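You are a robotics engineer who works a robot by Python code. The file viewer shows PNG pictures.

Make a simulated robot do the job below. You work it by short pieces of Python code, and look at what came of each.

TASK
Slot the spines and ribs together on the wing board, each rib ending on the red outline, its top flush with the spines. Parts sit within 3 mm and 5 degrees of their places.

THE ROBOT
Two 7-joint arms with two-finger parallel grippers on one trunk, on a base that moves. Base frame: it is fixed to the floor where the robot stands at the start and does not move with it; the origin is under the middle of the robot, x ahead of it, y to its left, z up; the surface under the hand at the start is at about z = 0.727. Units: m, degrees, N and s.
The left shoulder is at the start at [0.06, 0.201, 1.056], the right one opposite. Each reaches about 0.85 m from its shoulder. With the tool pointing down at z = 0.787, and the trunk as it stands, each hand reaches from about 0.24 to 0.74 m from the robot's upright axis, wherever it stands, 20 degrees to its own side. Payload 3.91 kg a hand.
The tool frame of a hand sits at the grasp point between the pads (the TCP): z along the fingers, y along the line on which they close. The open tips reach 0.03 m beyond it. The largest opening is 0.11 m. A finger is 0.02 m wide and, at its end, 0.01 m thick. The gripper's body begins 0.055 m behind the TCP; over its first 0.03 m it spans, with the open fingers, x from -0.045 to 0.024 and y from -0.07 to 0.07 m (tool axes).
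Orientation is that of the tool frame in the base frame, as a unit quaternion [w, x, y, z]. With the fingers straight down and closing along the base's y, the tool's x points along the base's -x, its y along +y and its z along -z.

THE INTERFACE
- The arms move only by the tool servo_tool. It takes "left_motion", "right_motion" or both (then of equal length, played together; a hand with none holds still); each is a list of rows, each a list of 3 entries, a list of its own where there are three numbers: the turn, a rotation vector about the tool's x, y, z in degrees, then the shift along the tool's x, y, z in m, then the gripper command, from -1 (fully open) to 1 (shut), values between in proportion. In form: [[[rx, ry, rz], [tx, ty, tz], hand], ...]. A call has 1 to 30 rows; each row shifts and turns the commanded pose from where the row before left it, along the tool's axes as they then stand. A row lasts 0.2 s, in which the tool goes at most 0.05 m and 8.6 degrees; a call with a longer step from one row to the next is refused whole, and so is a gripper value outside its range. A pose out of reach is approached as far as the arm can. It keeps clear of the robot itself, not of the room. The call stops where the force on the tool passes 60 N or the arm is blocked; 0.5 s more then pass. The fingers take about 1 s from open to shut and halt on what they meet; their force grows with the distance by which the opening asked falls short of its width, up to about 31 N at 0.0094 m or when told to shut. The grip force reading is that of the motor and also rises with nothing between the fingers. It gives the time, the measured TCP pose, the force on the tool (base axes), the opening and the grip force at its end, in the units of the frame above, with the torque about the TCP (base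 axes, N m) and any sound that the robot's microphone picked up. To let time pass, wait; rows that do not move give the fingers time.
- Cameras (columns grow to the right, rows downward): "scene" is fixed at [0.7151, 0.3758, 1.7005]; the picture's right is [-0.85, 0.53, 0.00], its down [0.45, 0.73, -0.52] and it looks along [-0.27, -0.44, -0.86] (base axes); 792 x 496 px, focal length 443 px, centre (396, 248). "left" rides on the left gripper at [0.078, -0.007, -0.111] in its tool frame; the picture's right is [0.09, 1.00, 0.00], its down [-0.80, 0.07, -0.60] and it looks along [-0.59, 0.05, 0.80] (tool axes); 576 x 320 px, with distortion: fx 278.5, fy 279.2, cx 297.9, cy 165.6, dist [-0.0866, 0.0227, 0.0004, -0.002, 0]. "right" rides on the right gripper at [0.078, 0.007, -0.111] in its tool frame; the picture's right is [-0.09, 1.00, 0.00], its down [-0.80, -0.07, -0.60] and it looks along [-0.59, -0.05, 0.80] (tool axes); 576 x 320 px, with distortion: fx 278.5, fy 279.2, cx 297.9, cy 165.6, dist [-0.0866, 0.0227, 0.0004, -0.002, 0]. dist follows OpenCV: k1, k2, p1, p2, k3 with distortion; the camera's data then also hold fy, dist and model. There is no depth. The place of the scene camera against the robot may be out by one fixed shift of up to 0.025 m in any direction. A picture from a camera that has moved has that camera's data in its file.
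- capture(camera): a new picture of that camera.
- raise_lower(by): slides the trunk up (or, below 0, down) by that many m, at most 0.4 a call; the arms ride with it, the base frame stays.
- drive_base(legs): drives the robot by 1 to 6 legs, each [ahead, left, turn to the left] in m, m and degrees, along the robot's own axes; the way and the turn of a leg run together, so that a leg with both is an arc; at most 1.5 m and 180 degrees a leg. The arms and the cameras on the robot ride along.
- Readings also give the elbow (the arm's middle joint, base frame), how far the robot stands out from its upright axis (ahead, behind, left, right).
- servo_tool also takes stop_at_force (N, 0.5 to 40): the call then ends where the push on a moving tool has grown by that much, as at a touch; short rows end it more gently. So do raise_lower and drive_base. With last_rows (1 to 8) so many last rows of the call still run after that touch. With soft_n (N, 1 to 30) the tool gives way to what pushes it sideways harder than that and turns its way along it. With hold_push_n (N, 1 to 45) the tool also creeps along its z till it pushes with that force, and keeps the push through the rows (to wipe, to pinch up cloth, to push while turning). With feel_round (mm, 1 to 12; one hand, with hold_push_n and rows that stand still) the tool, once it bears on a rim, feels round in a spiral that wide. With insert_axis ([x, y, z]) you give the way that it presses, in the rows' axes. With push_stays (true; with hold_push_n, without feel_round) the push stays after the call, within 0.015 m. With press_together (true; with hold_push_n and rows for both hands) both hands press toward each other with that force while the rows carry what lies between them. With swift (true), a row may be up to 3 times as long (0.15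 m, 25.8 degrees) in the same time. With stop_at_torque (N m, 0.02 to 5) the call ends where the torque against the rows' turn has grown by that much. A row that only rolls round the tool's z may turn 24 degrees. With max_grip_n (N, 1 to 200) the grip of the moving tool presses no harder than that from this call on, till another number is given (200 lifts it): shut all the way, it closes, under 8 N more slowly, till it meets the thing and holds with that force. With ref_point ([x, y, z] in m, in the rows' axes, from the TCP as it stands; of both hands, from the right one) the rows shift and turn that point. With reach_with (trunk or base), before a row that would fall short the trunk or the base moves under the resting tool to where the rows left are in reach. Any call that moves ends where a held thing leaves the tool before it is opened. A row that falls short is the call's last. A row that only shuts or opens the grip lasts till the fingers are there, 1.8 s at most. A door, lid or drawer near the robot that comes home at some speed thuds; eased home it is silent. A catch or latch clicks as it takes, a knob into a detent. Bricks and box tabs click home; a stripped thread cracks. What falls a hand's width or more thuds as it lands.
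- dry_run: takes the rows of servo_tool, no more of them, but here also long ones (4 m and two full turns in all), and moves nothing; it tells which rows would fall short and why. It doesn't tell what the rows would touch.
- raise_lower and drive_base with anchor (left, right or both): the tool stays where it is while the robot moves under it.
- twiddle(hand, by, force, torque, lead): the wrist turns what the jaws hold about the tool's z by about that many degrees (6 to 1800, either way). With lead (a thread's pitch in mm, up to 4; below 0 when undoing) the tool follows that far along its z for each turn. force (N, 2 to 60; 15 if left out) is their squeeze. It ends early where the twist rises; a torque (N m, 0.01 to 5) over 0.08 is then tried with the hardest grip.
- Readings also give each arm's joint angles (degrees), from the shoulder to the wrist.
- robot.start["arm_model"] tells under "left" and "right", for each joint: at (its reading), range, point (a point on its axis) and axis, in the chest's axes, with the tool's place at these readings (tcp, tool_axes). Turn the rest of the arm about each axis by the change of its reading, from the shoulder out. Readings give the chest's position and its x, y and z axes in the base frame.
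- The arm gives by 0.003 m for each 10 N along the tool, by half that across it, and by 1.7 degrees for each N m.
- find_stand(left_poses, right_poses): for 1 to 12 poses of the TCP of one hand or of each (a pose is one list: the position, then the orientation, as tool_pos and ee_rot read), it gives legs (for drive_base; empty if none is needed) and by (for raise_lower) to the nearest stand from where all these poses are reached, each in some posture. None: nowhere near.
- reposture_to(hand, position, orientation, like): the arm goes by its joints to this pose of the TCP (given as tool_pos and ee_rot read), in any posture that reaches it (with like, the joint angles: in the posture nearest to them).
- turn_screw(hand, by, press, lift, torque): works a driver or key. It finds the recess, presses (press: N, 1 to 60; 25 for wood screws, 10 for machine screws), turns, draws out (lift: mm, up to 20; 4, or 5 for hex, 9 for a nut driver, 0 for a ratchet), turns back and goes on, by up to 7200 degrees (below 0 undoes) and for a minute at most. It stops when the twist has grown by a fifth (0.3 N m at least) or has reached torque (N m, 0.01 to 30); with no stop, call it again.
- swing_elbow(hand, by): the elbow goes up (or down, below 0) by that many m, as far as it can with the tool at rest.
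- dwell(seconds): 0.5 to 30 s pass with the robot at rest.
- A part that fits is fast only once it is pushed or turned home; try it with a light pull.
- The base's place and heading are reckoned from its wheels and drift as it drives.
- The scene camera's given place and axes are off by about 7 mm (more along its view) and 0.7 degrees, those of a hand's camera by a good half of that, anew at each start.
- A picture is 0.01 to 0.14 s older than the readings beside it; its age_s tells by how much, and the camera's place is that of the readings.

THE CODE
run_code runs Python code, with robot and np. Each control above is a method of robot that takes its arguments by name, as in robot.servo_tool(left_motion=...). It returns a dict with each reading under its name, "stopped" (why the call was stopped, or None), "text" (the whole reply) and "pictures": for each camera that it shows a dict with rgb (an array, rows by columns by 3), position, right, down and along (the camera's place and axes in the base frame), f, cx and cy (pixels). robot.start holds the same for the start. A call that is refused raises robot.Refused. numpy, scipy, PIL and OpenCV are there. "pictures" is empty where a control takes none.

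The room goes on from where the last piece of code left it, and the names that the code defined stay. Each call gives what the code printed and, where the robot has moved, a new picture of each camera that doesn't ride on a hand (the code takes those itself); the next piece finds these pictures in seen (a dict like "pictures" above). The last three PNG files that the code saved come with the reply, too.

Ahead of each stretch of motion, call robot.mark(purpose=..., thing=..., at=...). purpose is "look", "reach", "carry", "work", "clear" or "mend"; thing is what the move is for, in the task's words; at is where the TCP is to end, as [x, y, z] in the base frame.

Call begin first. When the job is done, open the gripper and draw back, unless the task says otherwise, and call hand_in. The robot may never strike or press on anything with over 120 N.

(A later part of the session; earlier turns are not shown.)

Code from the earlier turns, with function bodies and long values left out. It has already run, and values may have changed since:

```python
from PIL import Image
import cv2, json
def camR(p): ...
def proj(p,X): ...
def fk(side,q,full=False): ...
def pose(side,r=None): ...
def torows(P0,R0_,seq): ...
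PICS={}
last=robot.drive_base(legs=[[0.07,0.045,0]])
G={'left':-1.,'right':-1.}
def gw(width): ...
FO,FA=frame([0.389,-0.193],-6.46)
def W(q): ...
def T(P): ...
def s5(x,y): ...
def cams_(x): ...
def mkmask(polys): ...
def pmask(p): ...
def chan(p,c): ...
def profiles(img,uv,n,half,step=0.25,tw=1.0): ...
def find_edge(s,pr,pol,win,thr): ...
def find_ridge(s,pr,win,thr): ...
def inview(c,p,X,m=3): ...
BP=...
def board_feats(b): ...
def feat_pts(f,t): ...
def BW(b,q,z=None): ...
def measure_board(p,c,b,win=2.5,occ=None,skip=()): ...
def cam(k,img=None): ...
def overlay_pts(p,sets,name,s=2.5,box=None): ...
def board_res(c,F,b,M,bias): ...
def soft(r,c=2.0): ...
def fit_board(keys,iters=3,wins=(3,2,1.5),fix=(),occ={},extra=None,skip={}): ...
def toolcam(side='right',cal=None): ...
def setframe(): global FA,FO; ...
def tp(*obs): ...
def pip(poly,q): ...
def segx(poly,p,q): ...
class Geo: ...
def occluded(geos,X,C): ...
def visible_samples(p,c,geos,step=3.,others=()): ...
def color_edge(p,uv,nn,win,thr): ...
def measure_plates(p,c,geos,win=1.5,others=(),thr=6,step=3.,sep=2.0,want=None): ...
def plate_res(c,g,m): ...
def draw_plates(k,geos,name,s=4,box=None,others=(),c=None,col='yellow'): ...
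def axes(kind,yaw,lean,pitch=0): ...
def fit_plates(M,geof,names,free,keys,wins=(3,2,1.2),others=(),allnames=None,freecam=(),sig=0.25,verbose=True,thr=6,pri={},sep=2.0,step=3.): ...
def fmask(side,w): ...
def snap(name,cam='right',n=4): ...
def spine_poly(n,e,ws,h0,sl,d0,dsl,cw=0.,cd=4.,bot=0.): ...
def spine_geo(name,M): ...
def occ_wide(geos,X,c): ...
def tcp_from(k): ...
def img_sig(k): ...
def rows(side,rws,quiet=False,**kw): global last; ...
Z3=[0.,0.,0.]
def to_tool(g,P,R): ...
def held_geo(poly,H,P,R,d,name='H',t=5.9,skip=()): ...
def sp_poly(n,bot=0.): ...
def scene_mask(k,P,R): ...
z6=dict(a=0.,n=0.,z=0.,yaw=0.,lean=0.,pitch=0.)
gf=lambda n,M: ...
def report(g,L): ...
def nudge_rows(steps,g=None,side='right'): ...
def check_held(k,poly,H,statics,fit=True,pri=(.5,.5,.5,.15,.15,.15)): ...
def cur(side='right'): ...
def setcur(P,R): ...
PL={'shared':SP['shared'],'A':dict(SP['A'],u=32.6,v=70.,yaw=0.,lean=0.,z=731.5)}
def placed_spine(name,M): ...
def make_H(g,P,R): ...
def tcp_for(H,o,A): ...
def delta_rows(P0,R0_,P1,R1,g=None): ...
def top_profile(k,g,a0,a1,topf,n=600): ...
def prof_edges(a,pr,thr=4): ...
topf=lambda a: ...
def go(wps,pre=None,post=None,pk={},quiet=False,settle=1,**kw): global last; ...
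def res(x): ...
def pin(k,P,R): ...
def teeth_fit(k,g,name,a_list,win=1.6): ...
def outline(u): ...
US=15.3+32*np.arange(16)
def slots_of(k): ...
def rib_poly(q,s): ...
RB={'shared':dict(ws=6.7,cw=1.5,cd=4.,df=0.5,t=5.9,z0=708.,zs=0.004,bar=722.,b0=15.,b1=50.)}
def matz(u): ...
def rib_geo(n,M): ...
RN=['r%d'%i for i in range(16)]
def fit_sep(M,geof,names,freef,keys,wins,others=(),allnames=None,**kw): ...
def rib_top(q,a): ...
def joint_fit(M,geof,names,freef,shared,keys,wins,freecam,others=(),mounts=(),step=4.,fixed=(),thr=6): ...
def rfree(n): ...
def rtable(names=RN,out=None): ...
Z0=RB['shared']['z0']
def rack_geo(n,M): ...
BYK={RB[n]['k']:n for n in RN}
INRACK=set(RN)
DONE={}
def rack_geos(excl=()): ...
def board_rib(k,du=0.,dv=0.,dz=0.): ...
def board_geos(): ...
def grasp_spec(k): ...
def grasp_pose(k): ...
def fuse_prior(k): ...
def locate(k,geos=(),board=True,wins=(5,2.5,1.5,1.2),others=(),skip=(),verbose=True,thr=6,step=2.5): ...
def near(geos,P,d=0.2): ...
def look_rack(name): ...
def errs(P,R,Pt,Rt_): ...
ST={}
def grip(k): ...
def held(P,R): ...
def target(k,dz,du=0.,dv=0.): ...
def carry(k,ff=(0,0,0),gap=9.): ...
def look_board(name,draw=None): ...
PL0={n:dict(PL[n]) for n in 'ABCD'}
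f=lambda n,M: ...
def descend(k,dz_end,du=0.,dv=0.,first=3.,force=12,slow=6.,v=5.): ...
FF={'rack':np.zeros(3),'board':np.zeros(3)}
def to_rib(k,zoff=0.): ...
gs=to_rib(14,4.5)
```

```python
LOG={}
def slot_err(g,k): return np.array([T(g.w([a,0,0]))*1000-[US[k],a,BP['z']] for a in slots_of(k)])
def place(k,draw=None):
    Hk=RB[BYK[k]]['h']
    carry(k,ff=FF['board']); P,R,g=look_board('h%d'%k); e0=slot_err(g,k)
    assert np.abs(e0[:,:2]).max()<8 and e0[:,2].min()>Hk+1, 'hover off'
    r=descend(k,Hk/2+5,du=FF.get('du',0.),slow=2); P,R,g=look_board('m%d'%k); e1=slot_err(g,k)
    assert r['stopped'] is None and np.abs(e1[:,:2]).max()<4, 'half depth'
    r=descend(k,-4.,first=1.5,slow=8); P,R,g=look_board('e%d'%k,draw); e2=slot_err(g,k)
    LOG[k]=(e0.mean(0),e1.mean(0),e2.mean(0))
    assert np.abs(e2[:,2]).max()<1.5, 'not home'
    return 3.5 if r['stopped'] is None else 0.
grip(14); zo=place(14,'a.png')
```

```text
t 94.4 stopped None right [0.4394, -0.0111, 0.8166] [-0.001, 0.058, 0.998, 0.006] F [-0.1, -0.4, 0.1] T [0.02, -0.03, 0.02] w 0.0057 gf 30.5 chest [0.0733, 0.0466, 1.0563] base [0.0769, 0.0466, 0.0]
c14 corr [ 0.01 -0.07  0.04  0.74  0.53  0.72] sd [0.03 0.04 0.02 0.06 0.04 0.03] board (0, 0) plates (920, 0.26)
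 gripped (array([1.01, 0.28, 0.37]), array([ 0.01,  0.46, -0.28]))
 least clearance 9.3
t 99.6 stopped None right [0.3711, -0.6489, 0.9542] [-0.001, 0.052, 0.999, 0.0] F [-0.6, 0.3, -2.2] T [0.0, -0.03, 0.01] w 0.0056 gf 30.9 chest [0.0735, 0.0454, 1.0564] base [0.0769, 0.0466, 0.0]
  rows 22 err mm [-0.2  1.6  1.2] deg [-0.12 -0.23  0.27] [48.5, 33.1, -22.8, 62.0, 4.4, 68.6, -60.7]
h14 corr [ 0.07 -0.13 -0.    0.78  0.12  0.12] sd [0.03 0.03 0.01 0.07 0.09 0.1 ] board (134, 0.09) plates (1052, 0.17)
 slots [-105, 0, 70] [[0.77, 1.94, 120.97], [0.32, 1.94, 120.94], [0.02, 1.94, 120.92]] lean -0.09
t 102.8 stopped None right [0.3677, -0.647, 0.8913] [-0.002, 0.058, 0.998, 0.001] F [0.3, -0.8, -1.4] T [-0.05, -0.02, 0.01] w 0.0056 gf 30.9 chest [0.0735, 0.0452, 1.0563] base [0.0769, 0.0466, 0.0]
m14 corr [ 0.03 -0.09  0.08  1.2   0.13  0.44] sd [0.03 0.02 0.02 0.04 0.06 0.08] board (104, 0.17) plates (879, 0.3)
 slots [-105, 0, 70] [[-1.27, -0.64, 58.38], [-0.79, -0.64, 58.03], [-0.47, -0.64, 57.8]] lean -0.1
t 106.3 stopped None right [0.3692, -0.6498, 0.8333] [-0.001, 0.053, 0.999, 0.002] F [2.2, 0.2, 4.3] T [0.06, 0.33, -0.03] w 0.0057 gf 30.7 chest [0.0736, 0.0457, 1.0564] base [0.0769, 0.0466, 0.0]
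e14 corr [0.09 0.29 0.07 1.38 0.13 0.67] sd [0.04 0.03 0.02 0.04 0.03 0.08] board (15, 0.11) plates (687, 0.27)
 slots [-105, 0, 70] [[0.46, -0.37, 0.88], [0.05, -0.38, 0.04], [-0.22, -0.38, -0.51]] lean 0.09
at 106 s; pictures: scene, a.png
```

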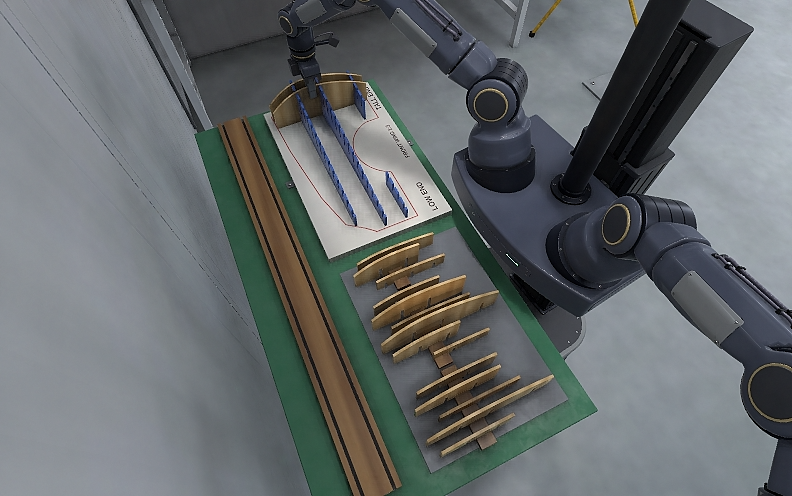

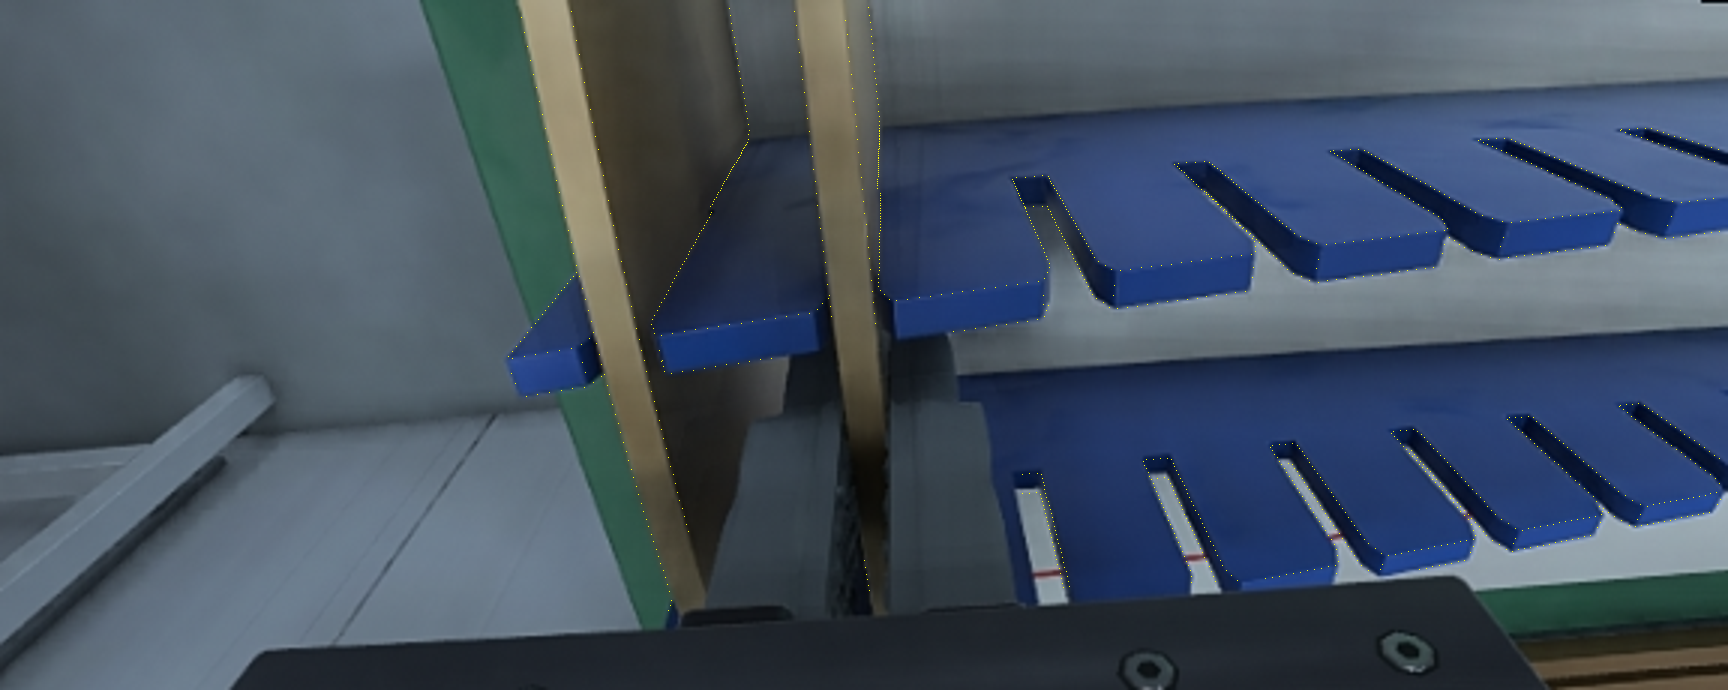

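```python
gs=to_rib(13,2.5); draw_plates('g13',gs,'b.png',2,(0,0,576,230)); grip(13); zo=place(13,'a.png')
```

```text
t 113.0 stopped None right [0.4539, 0.1077, 0.809] [0.006, 0.059, 0.998, -0.001] F [-0.2, -0.4, 0.0] T [0.02, 0.01, 0.01] w 0.0215 gf 0.1 chest [0.0734, 0.0466, 1.0567] base [0.0769, 0.0466, 0.0]
  rows 24 err mm [ 0.7  2.9 -2. ] deg [ 0.69 -0.3  -0.51] [-49.3, 62.3, -17.0, 100.7, -1.6, 30.6, 47.6]
g13 corr [-0.07  0.06  0.02  0.69  0.43  0.86] sd [0.01 0.03 0.01 0.06 0.02 0.02] board (0, 0) plates (1127, 0.21)
 arrived (array([ 0.66,  2.34, -3.2 ]), array([ 0.58, -0.37, -0.33])) opening 0.022
t 113.9 stopped None right [0.4513, 0.1094, 0.811] [0.003, 0.055, 0.999, 0.003] F [0.1, 0.8, 0.1] T [-0.02, -0.01, 0.01] w 0.0058 gf 31.3 chest [0.0733, 0.0466, 1.0567] base [0.0769, 0.0466, 0.0]
c13 corr [-0.    0.03  0.12  0.88  0.23  0.77] sd [0.01 0.03 0.01 0.06 0.03 0.02] board (0, 0) plates (1174, 0.21)
 gripped (array([ 0.24, -0.52, -0.12]), array([0.28, 0.2 , 0.16]))
 least clearance 9.4
t 119.0 stopped None right [0.3706, -0.6184, 0.9431] [0.001, 0.056, 0.998, 0.001] F [0.0, -0.1, -1.1] T [0.01, -0.01, 0.02] w 0.0057 gf 31.3 chest [0.073, 0.0448, 1.0559] base [0.0769, 0.0466, 0.0]
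  rows 24 err mm [ 1.6 -1.5  0.3] deg [-0.17 -0.1  -0.2 ] [35.6, 32.5, -40.1, 71.6, 14.5, 63.8, -65.5]
h13 corr [ 0.07  0.01  0.04  0.99  0.17 -0.09] sd [0.03 0.02 0.01 0.06 0.08 0.09] board (114, 0.11) plates (1195, 0.19)
 slots [-105, 0, 70] [[0.79, -1.0, 115.43], [0.97, -1.0, 115.08], [1.1, -1.0, 114.84]] lean -0.02
t 122.1 stopped None right [0.3725, -0.6175, 0.8854] [0.001, 0.056, 0.998, 0.0] F [-0.5, -0.3, -1.3] T [-0.09, -0.01, 0.02] w 0.0057 gf 31.1 chest [0.0731, 0.0447, 1.0559] base [0.0769, 0.0466, 0.0]
m13 corr [ 0.05 -0.11  0.02 -0.1   1.   -0.14] sd [0.03 0.02 0.01 0.04 0.06 0.07] board (61, 0.14) plates (1035, 0.33)
 slots [-105, 0, 70] [[-0.29, -0.27, 56.86], [-0.02, -0.27, 56.81], [0.16, -0.27, 56.78]] lean -0.16
t 125.6 stopped None right [0.3713, -0.617, 0.8286] [-0.002, 0.055, 0.998, 0.002] F [-2.0, -1.5, 8.1] T [-0.03, 0.37, 0.01] w 0.0057 gf 31.0 chest [0.0734, 0.0451, 1.0557] base [0.0769, 0.0466, 0.0]
e13 corr [ 0.   -0.25 -0.02  0.3   0.36 -0.1 ] sd [0.03 0.03 0.02 0.03 0.03 0.05] board (14, 0.14) plates (738, 0.23)
 slots [-105, 0, 70] [[-0.38, -1.54, 0.3], [-0.17, -1.55, -0.06], [-0.03, -1.55, -0.3]] lean 0.04
at 126 s; pictures: scene, b.png, a.png
```

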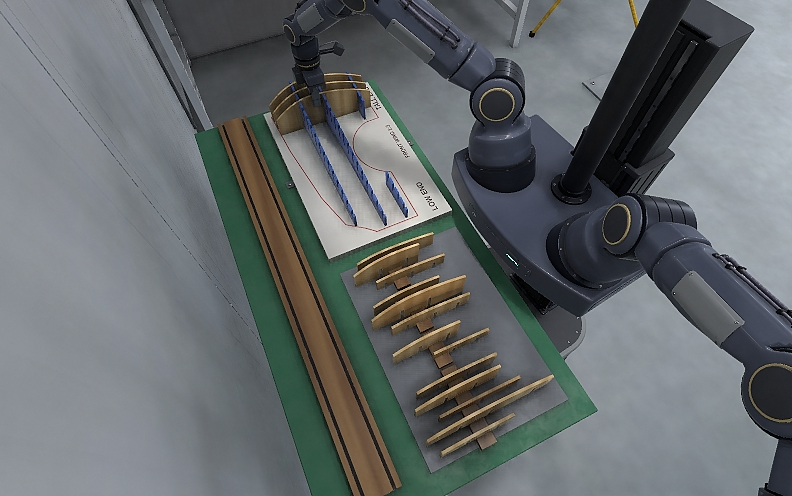

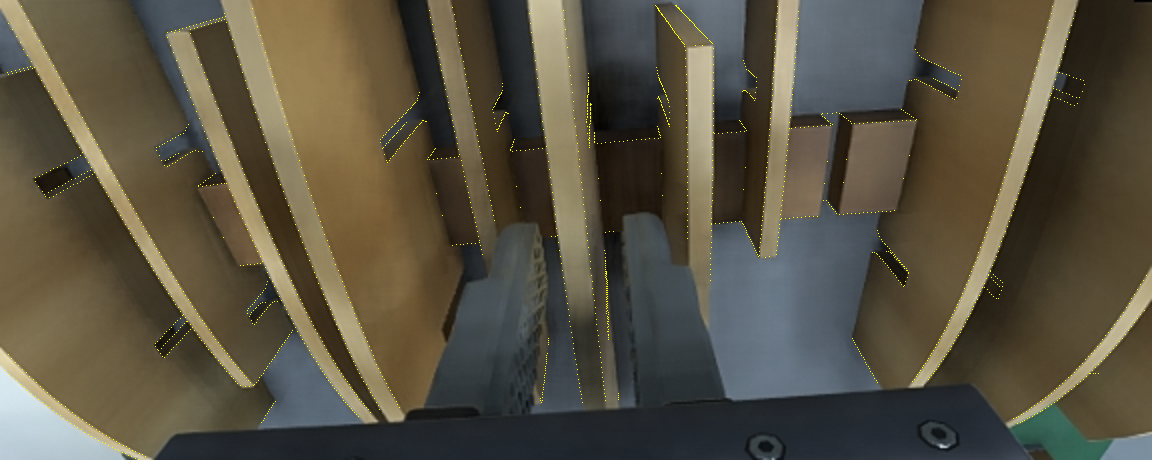

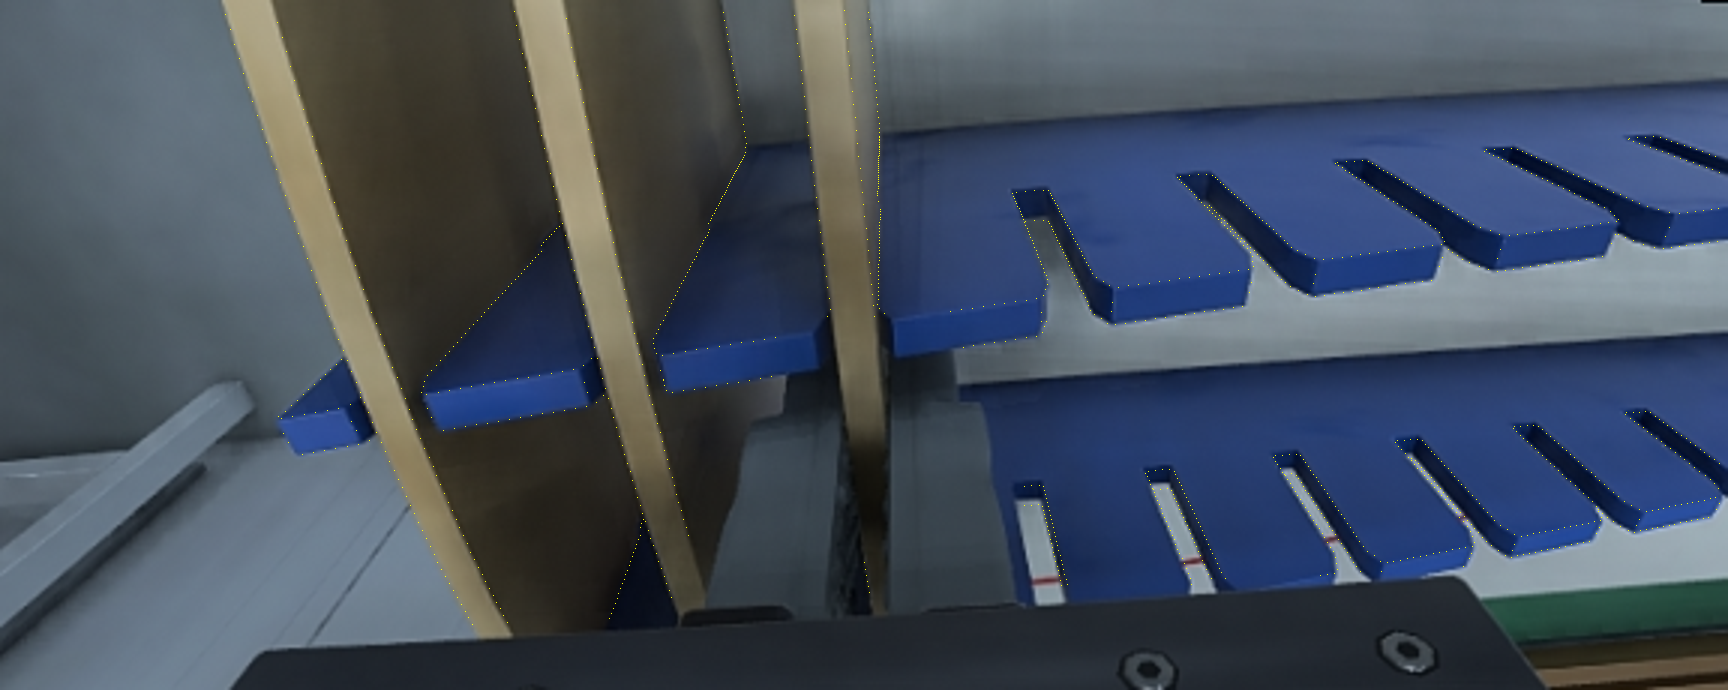

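```python
def arm_mask(k):
    p=PICS[k]; rd=p['rd']; c=cam(k); P,R=pose('right',rd); m=scene_mask(k,P,R).astype(np.uint8)
    for side in('right','left'):
        _,_,pts=fk(side,rd[side+'_joint angles'],True); pts=pts+np.array(rd['chest position'])
        ch=[pts[0],pts[1],pts[3],pts[5],pts[6]]
        for a,b,r in zip(ch[:-1],ch[1:],(0.075,0.075,0.075,0.055)):
            for t in np.linspace(0,1,14):
                X=a+(b-a)*t; d=(X-c['position'])@camR(c)[2]; uv=proj(c,X); cv2.circle(m,(int(uv[0]),int(uv[1])),int(r/d*c['f']),1,-1)
    p['mask']=m>0
def scene_check(k,name,P,R):
    snap(name,'scene',8); arm_mask(name)
    M={'H':dict(z6)}; f=lambda n,M:held_geo(ST['poly'],ST['H'],P,R,M['H'],t=6.)
    ms=fit_plates(M,f,['H'],[('H',b,s) for b,s in zip(z6,(2,.2,1,.1,.1,.5))],[name],wins=(1.5,1.0),step=2,others=board_geos(),pri={('H',b):0 for b in z6},verbose=False)
    g=f('H',M); d=(slot_err(g,k)-slot_err(held(P,R),k)).round(2); print(' scene says',d.tolist(),len(ms[name].get('H',{'uv':[]})['uv'])); return d
def check_board(name,ks):
    snap(name,'scene',8); arm_mask(name); M={str(k):dict(du=0.,dv=0.,dz=0.) for k in ks}
    def f(n,M):
        g=board_rib(int(n),**M[n]); g.name=n; return g
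    fit_plates(M,f,[str(k) for k in ks],[(str(k),b,s) for k in ks for b,s in(('du',.4),('dv',2),('dz',2))],[name],wins=(1.5,1.0),step=2,others=[placed_spine(n,PL) for n in 'ABCD'],pri={(str(k),b):0 for k in ks for b in('du','dv','dz')})
gs=to_rib(12,3.5); check_board('S12',[13,14,15]); draw_plates('g12',gs,'a.png',2.5,(0,0,576,230)); draw_plates('S12',board_geos(),'b.png',8,(255,55,395,150));
draw_plates('c13',near([rib_geo(n,RB) for n in RN if n in INRACK or n=='r8'],cam('c13')['position']),'c.png',2.5,(0,0,576,230));
```

```text
t 132.5 stopped None right [0.4732, 0.3197, 0.8075] [0.001, 0.054, 0.999, 0.003] F [-0.1, 0.0, 0.5] T [-0.02, -0.01, 0.01] w 0.0225 gf 0.0 chest [0.0727, 0.0487, 1.0553] base [0.0769, 0.0466, 0.0]
  rows 28 err mm [-1.7  0.4 -0.4] deg [0.1  0.13 0.07] [-66.4, 89.3, -33.7, 53.0, 27.8, 60.3, 48.1]
g12 corr [-0.06 -0.1  -0.01  0.04  0.13  0.58] sd [0.02 0.04 0.02 0.08 0.03 0.06] board (0, 0) plates (743, 0.31)
 arrived (array([-1.39, -3.29,  1.09]), array([0.21, 0.14, 0.05])) opening 0.022
{'S12': (211, 0.18)}
 13: du=-0.146(0.38) dv=1.028(0.21) dz=-0.010(0.39) 
 14: du=0.013(0.40) dv=0.890(0.52) dz=-0.000(2.00) 
 15: du=0.023(0.40) dv=1.226(0.34) dz=-0.000(2.00)
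at 132 s; pictures: scene, a.png, b.png, c.png
```

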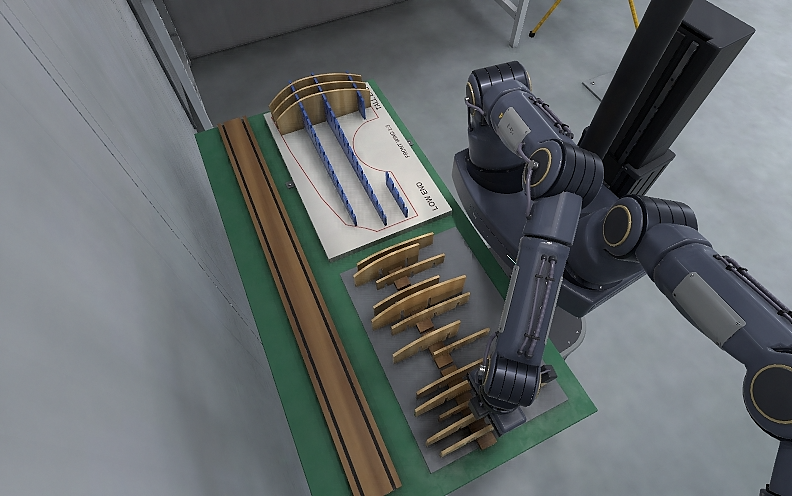

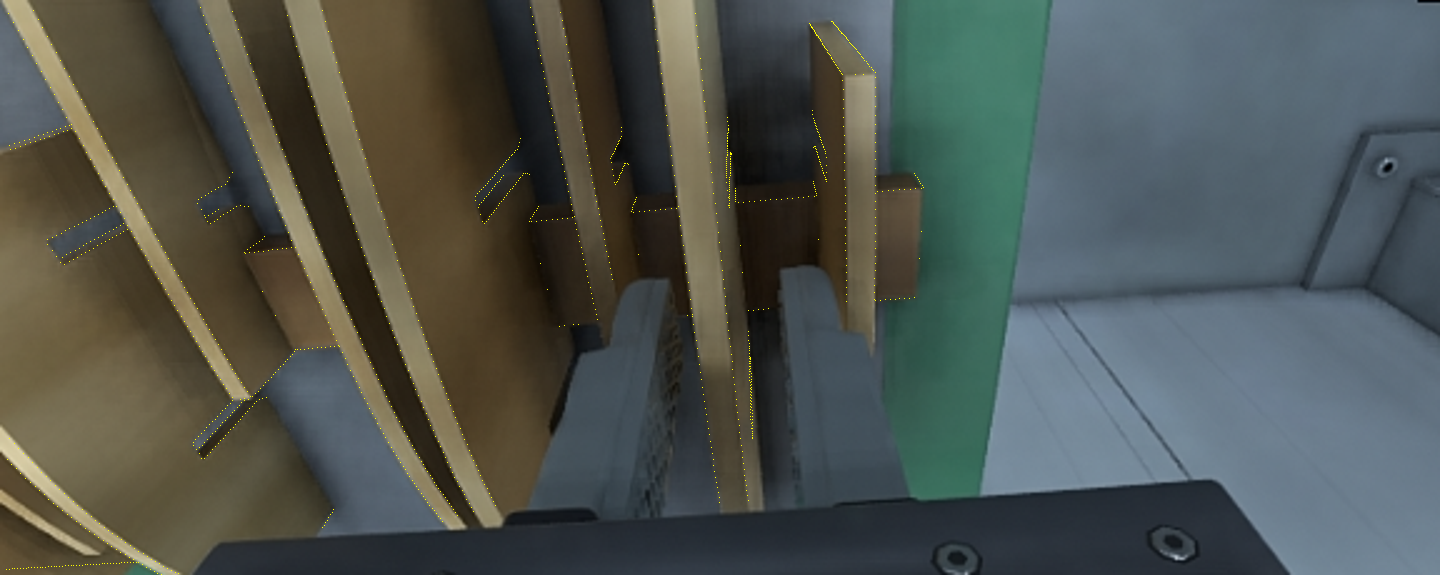

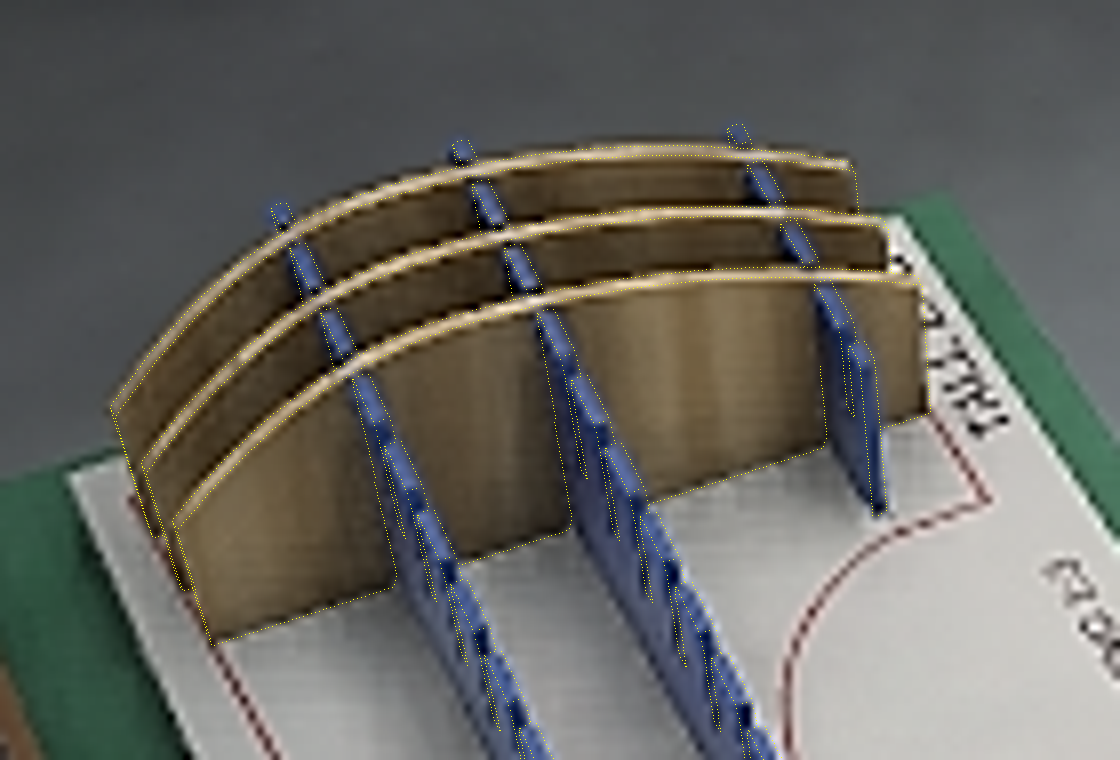

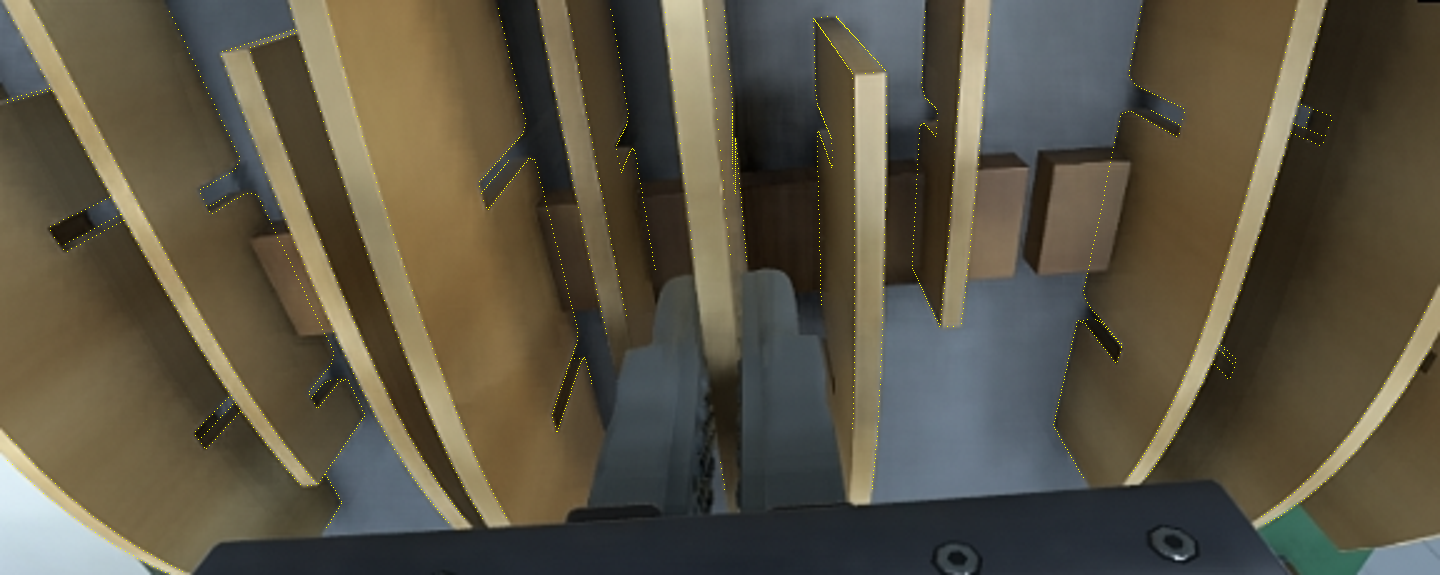

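```python
print(last['right_elbow'],last['left_elbow'])
def grip(k):
    Pg,Rg=grasp_pose(k); P,R=cur(); g1=min(G['right']+0.08,gw(0.017))
    rows('right',delta_rows(P,R,Pg,Rg,g=g1)+[[Z3,Z3,gw(0.013)],[Z3,Z3,1.]])
    P,R,gs=look_rack('c%d'%k); print(' gripped',errs(P,R,Pg,Rg))
    w=last['right_gripper_width']; assert 0.004<w<0.0075,w
    ST['H']=make_H(rib_geo(BYK[k],RB),P,R); ST['k']=k; ST['poly']=rib_poly(RB[BYK[k]],RB['shared'])
def place(k,draw=None):
    Hk=RB[BYK[k]]['h']
    carry(k,ff=FF['board']); P,R,g=look_board('h%d'%k); e0=slot_err(g,k)
    assert np.abs(e0[:,:2]).max()<8 and e0[:,2].min()>Hk+1, 'hover off'
    d=scene_check(k,'Sh%d'%k,P,R); assert np.abs(d).max()<3,'slipped?'
    r=descend(k,Hk/2+5,du=FF.get('du',0.),slow=2); P,R,g=look_board('m%d'%k); e1=slot_err(g,k)
    assert r['stopped'] is None and np.abs(e1[:,:2]).max()<4, 'half depth'
    r=descend(k,-4.,first=1.5,slow=8); P,R,g=look_board('e%d'%k,draw); e2=slot_err(g,k)
    LOG[k]=(e0.mean(0),e1.mean(0),e2.mean(0)); print(' elbow',last['right_elbow'])
    assert np.abs(e2[:,2]).max()<1.5, 'not home'
    return 3.5 if r['stopped'] is None else 0.
grip(12); zo=place(12,'a.png')
```

```text
[0.2657, 0.131, 1.1655] [0.2778, 0.5187, 1.1952]
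t 133.6 stopped None right [0.474, 0.3182, 0.8063] [0.0, 0.055, 0.998, 0.003] F [0.3, -0.2, 1.0] T [-0.02, -0.01, 0.02] w 0.0056 gf 31.3 chest [0.0726, 0.0487, 1.0553] base [0.0769, 0.0466, 0.0]
c12 corr [-0.09 -0.07  0.    0.23  0.17  0.74] sd [0.02 0.04 0.02 0.08 0.03 0.06] board (0, 0) plates (770, 0.35)
 gripped (array([ 0.28, -1.05,  0.6 ]), array([0.12, 0.  , 0.03]))
 least clearance 9.3
t 139.7 stopped None right [0.3759, -0.5878, 0.9323] [0.0, 0.054, 0.999, 0.003] F [-0.7, -0.1, -1.7] T [0.0, -0.04, 0.0] w 0.0056 gf 31.0 chest [0.0742, 0.0439, 1.0564] base [0.0769, 0.0466, 0.0]
  rows 27 err mm [ 2.6  1.  -0.9] deg [-0.14  0.12  0.04] [26.0, 33.2, -50.0, 78.8, 19.9, 60.4, -67.7]
h12 corr [ 0.07 -0.32  0.01 -0.14 -0.03  0.62] sd [0.03 0.02 0.01 0.06 0.08 0.07] board (97, 0.15) plates (1433, 0.2)
 slots [-105, 0, 70] [[2.44, 0.82, 108.22], [2.38, 0.82, 108.61], [2.34, 0.82, 108.88]] lean 0.24
 scene says [[-0.06, 3.88, -1.92], [-0.01, 3.86, -0.6], [0.02, 3.86, 0.28]] 169
Traceback (most recent call last):
  File "code64", line 20, in <module>
    grip(12); zo=place(12,'a.png')
                 ~~~~~^^^^^^^^^^^^
  File "code64", line 13, in place
    d=scene_check(k,'Sh%d'%k,P,R); assert np.abs(d).max()<3,'slipped?'
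                                          ^^^^^^^^^^^^^^^^^
AssertionError: slipped?
at 140 s; pictures: scene
```

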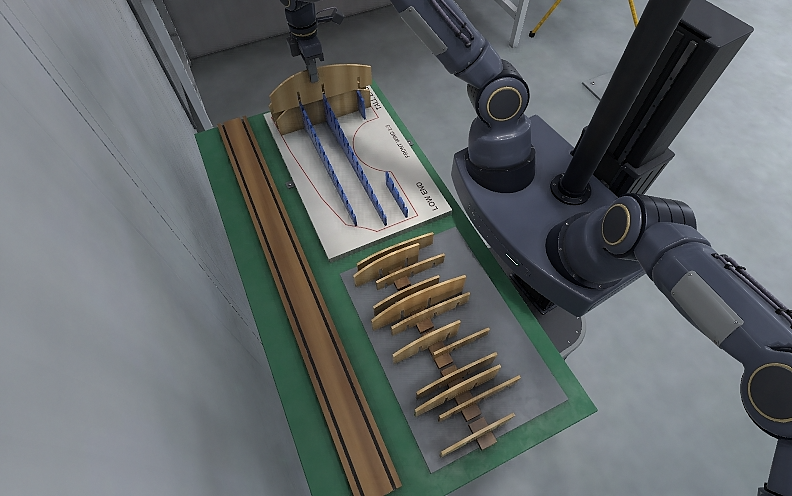

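```python
P,R=cur()
im1=draw_plates('Sh12',[held(P,R)],None,10,(260,55,385,125),others=board_geos())
im2=PICS['Sh12']['rgb'][55:125,260:385]; im2=cv2.resize(im2,None,fx=10,fy=10,interpolation=cv2.INTER_CUBIC)
Image.fromarray(np.vstack([np.array(im1),im2])).save('a.png')
draw_plates('h12',near(board_geos(),P)+[held(P,R)],'b.png',3,(0,0,576,230))
a=PICS['c12']['rgb'][0:215,230:340]; b=PICS['h12']['rgb'][0:215,230:340]
Image.fromarray(cv2.resize(np.hstack([a,b]),None,fx=5,fy=5,interpolation=cv2.INTER_CUBIC)).save('c.png')
```

```text
at 140 s; pictures: a.png, b.png, c.png
```

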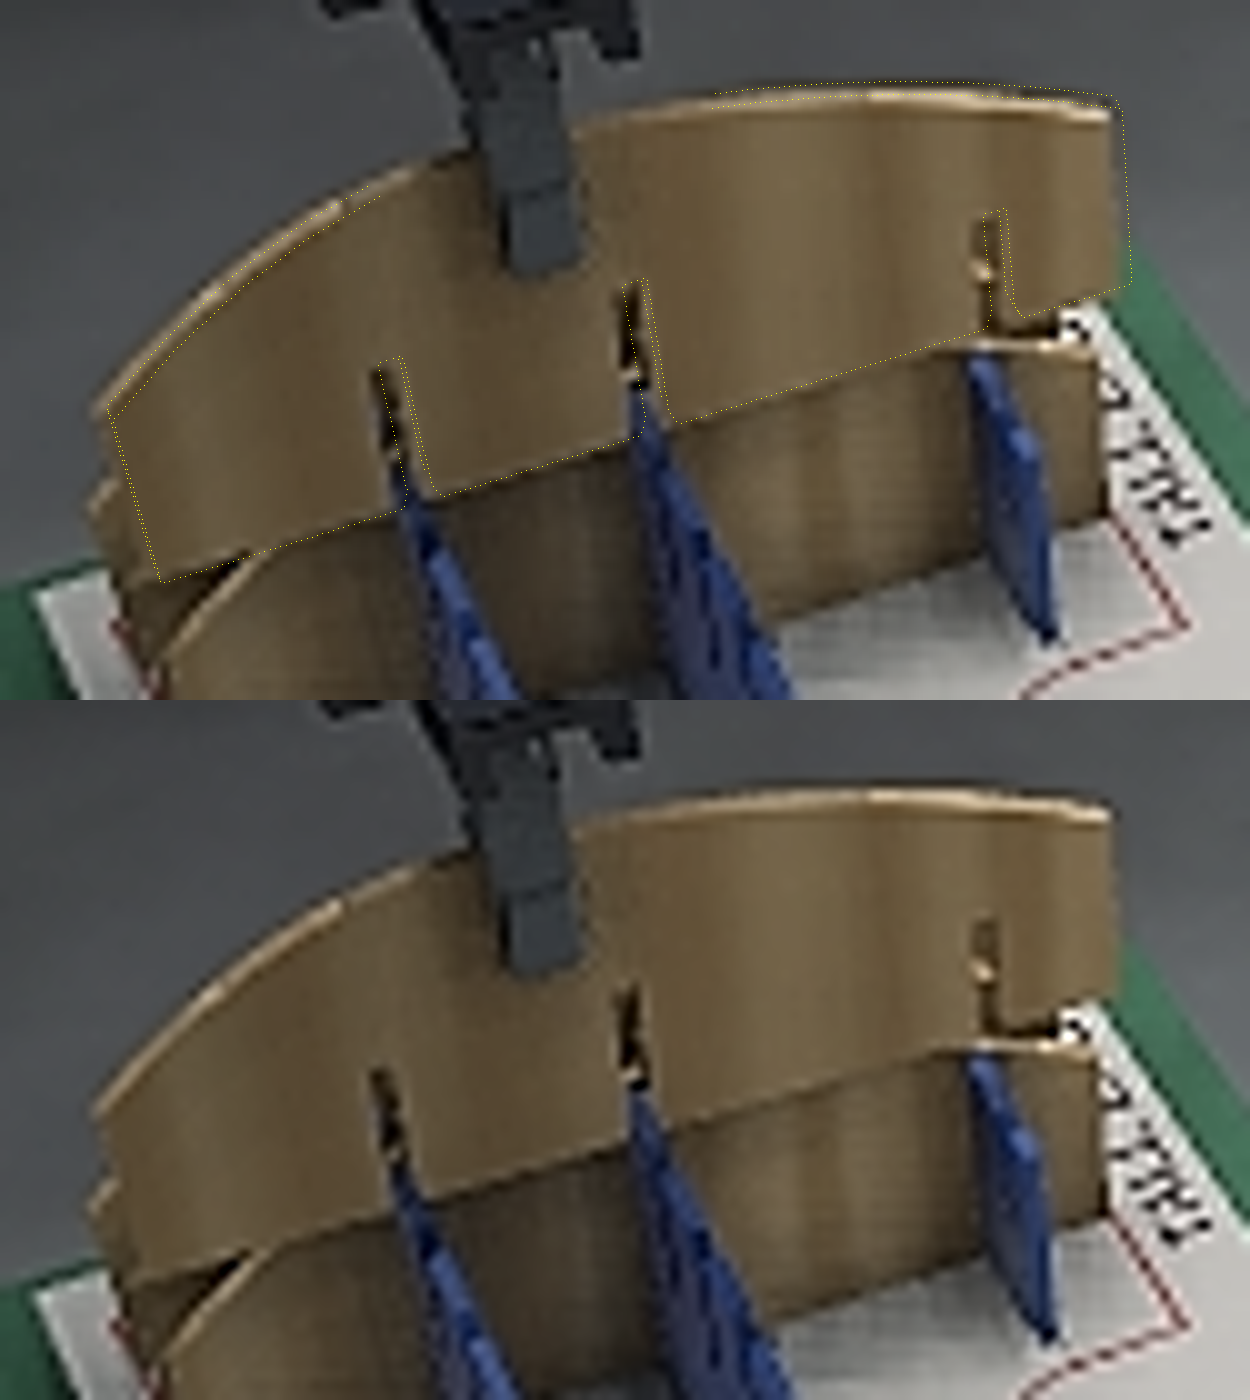

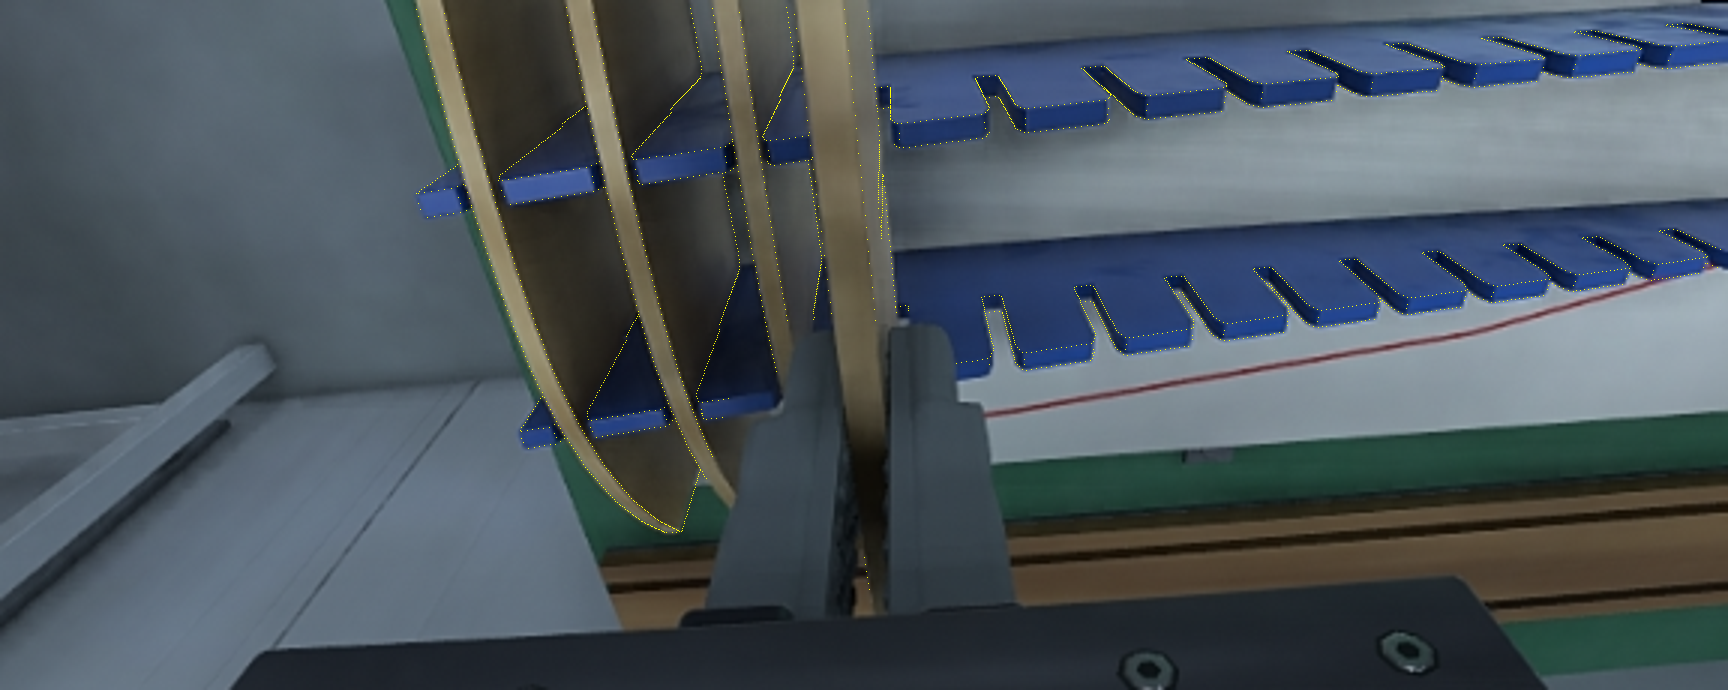

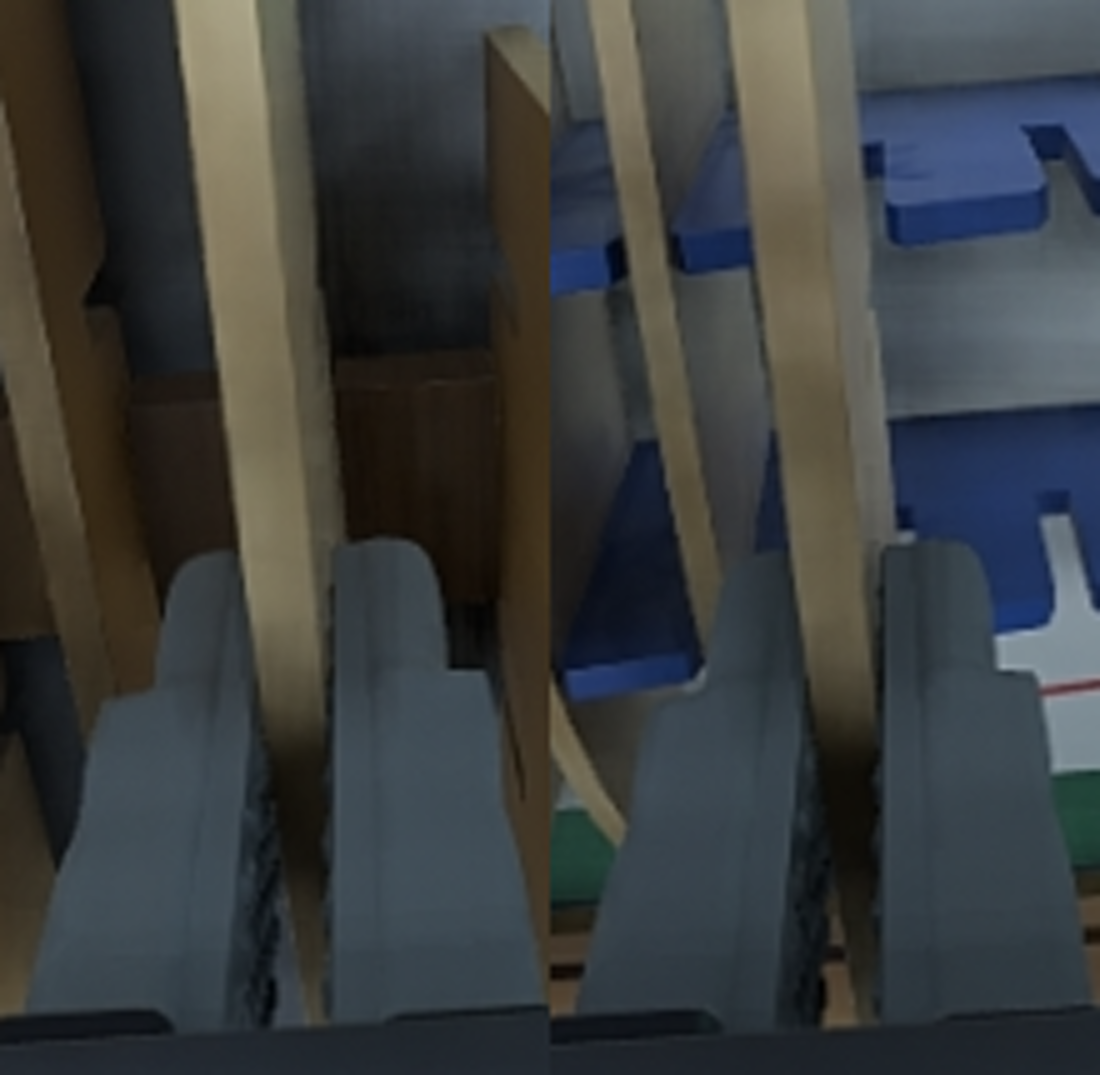

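```python
def enh(k,box):
    a=PICS[k]['rgb'][box[1]:box[3],box[0]:box[2]].astype(np.float32); a=255*(a/max(np.percentile(a,99),1)).clip(0,1)**0.7
    return cv2.resize(a.astype(np.uint8),None,fx=7,fy=7,interpolation=cv2.INTER_CUBIC)
Image.fromarray(np.hstack([enh(p+str(k),(272,20,302,125)) for k in(15,14,13,12) for p in 'ch'])).save('a.png')
Image.fromarray(np.hstack([enh(p+str(k),(275,130,305,210)) for k in(15,14,13,12) for p in 'ch'])).save('b.png')
M={'H':dict(z6)}; f=lambda n,M:held_geo(ST['poly'],ST['H'],P,R,M['H'],t=6.)
ms=fit_plates(M,f,['H'],[('H',b,s) for b,s in zip(z6,(4,.2,3,.1,.1,2))],['Sh12'],wins=(2,1.5,1.0,1.0),step=2,others=board_geos(),pri={('H',b):0 for b in z6})
print(slot_err(f('H',M),12)); draw_plates('Sh12',[f('H',M)]+board_geos(),'c.png',10,(260,55,385,145));
for k in(15,14,13,12):
    for p in 'ch': rd=PICS[p+str(k)]['rd']; print(p,k,(T(tcp_from(p+str(k))[0])*1000).round(1),(T(rd['right_tool_pos'])*1000).round(1))
```

```text
{'Sh12': (165, 0.17)}
 H: a=2.614(0.25) n=-0.014(0.20) z=-0.328(0.26) yaw=-0.011(0.09) lean=0.003(0.10) pitch=-0.755(0.13) 
[[  2.4109   4.7044 106.2333]
 [  2.3804   4.6894 108.007 ]
 [  2.3601   4.6794 109.1894]]
c 15 [-388.6   24.8  821.6] [-387.6   23.4  821.1]
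h 15 [494.9  27.1 962.2] [494.9  25.2 961.2]
c 14 [-178.3   24.3  817.6] [-178.    24.   816.6]
h 14 [463.7  26.2 955.2] [463.5  25.8 954.2]
c 13 [-299.1   23.4  812.2] [-299.    22.6  811. ]
h 13 [432.6  22.8 943.9] [433.2  22.  943.1]
c 12 [-509.1   22.8  807.9] [-509.1   22.3  806.3]
h 12 [402.4  23.4 933.2] [402.2  23.9 932.3]
at 140 s; pictures: a.png, b.png, c.png
```

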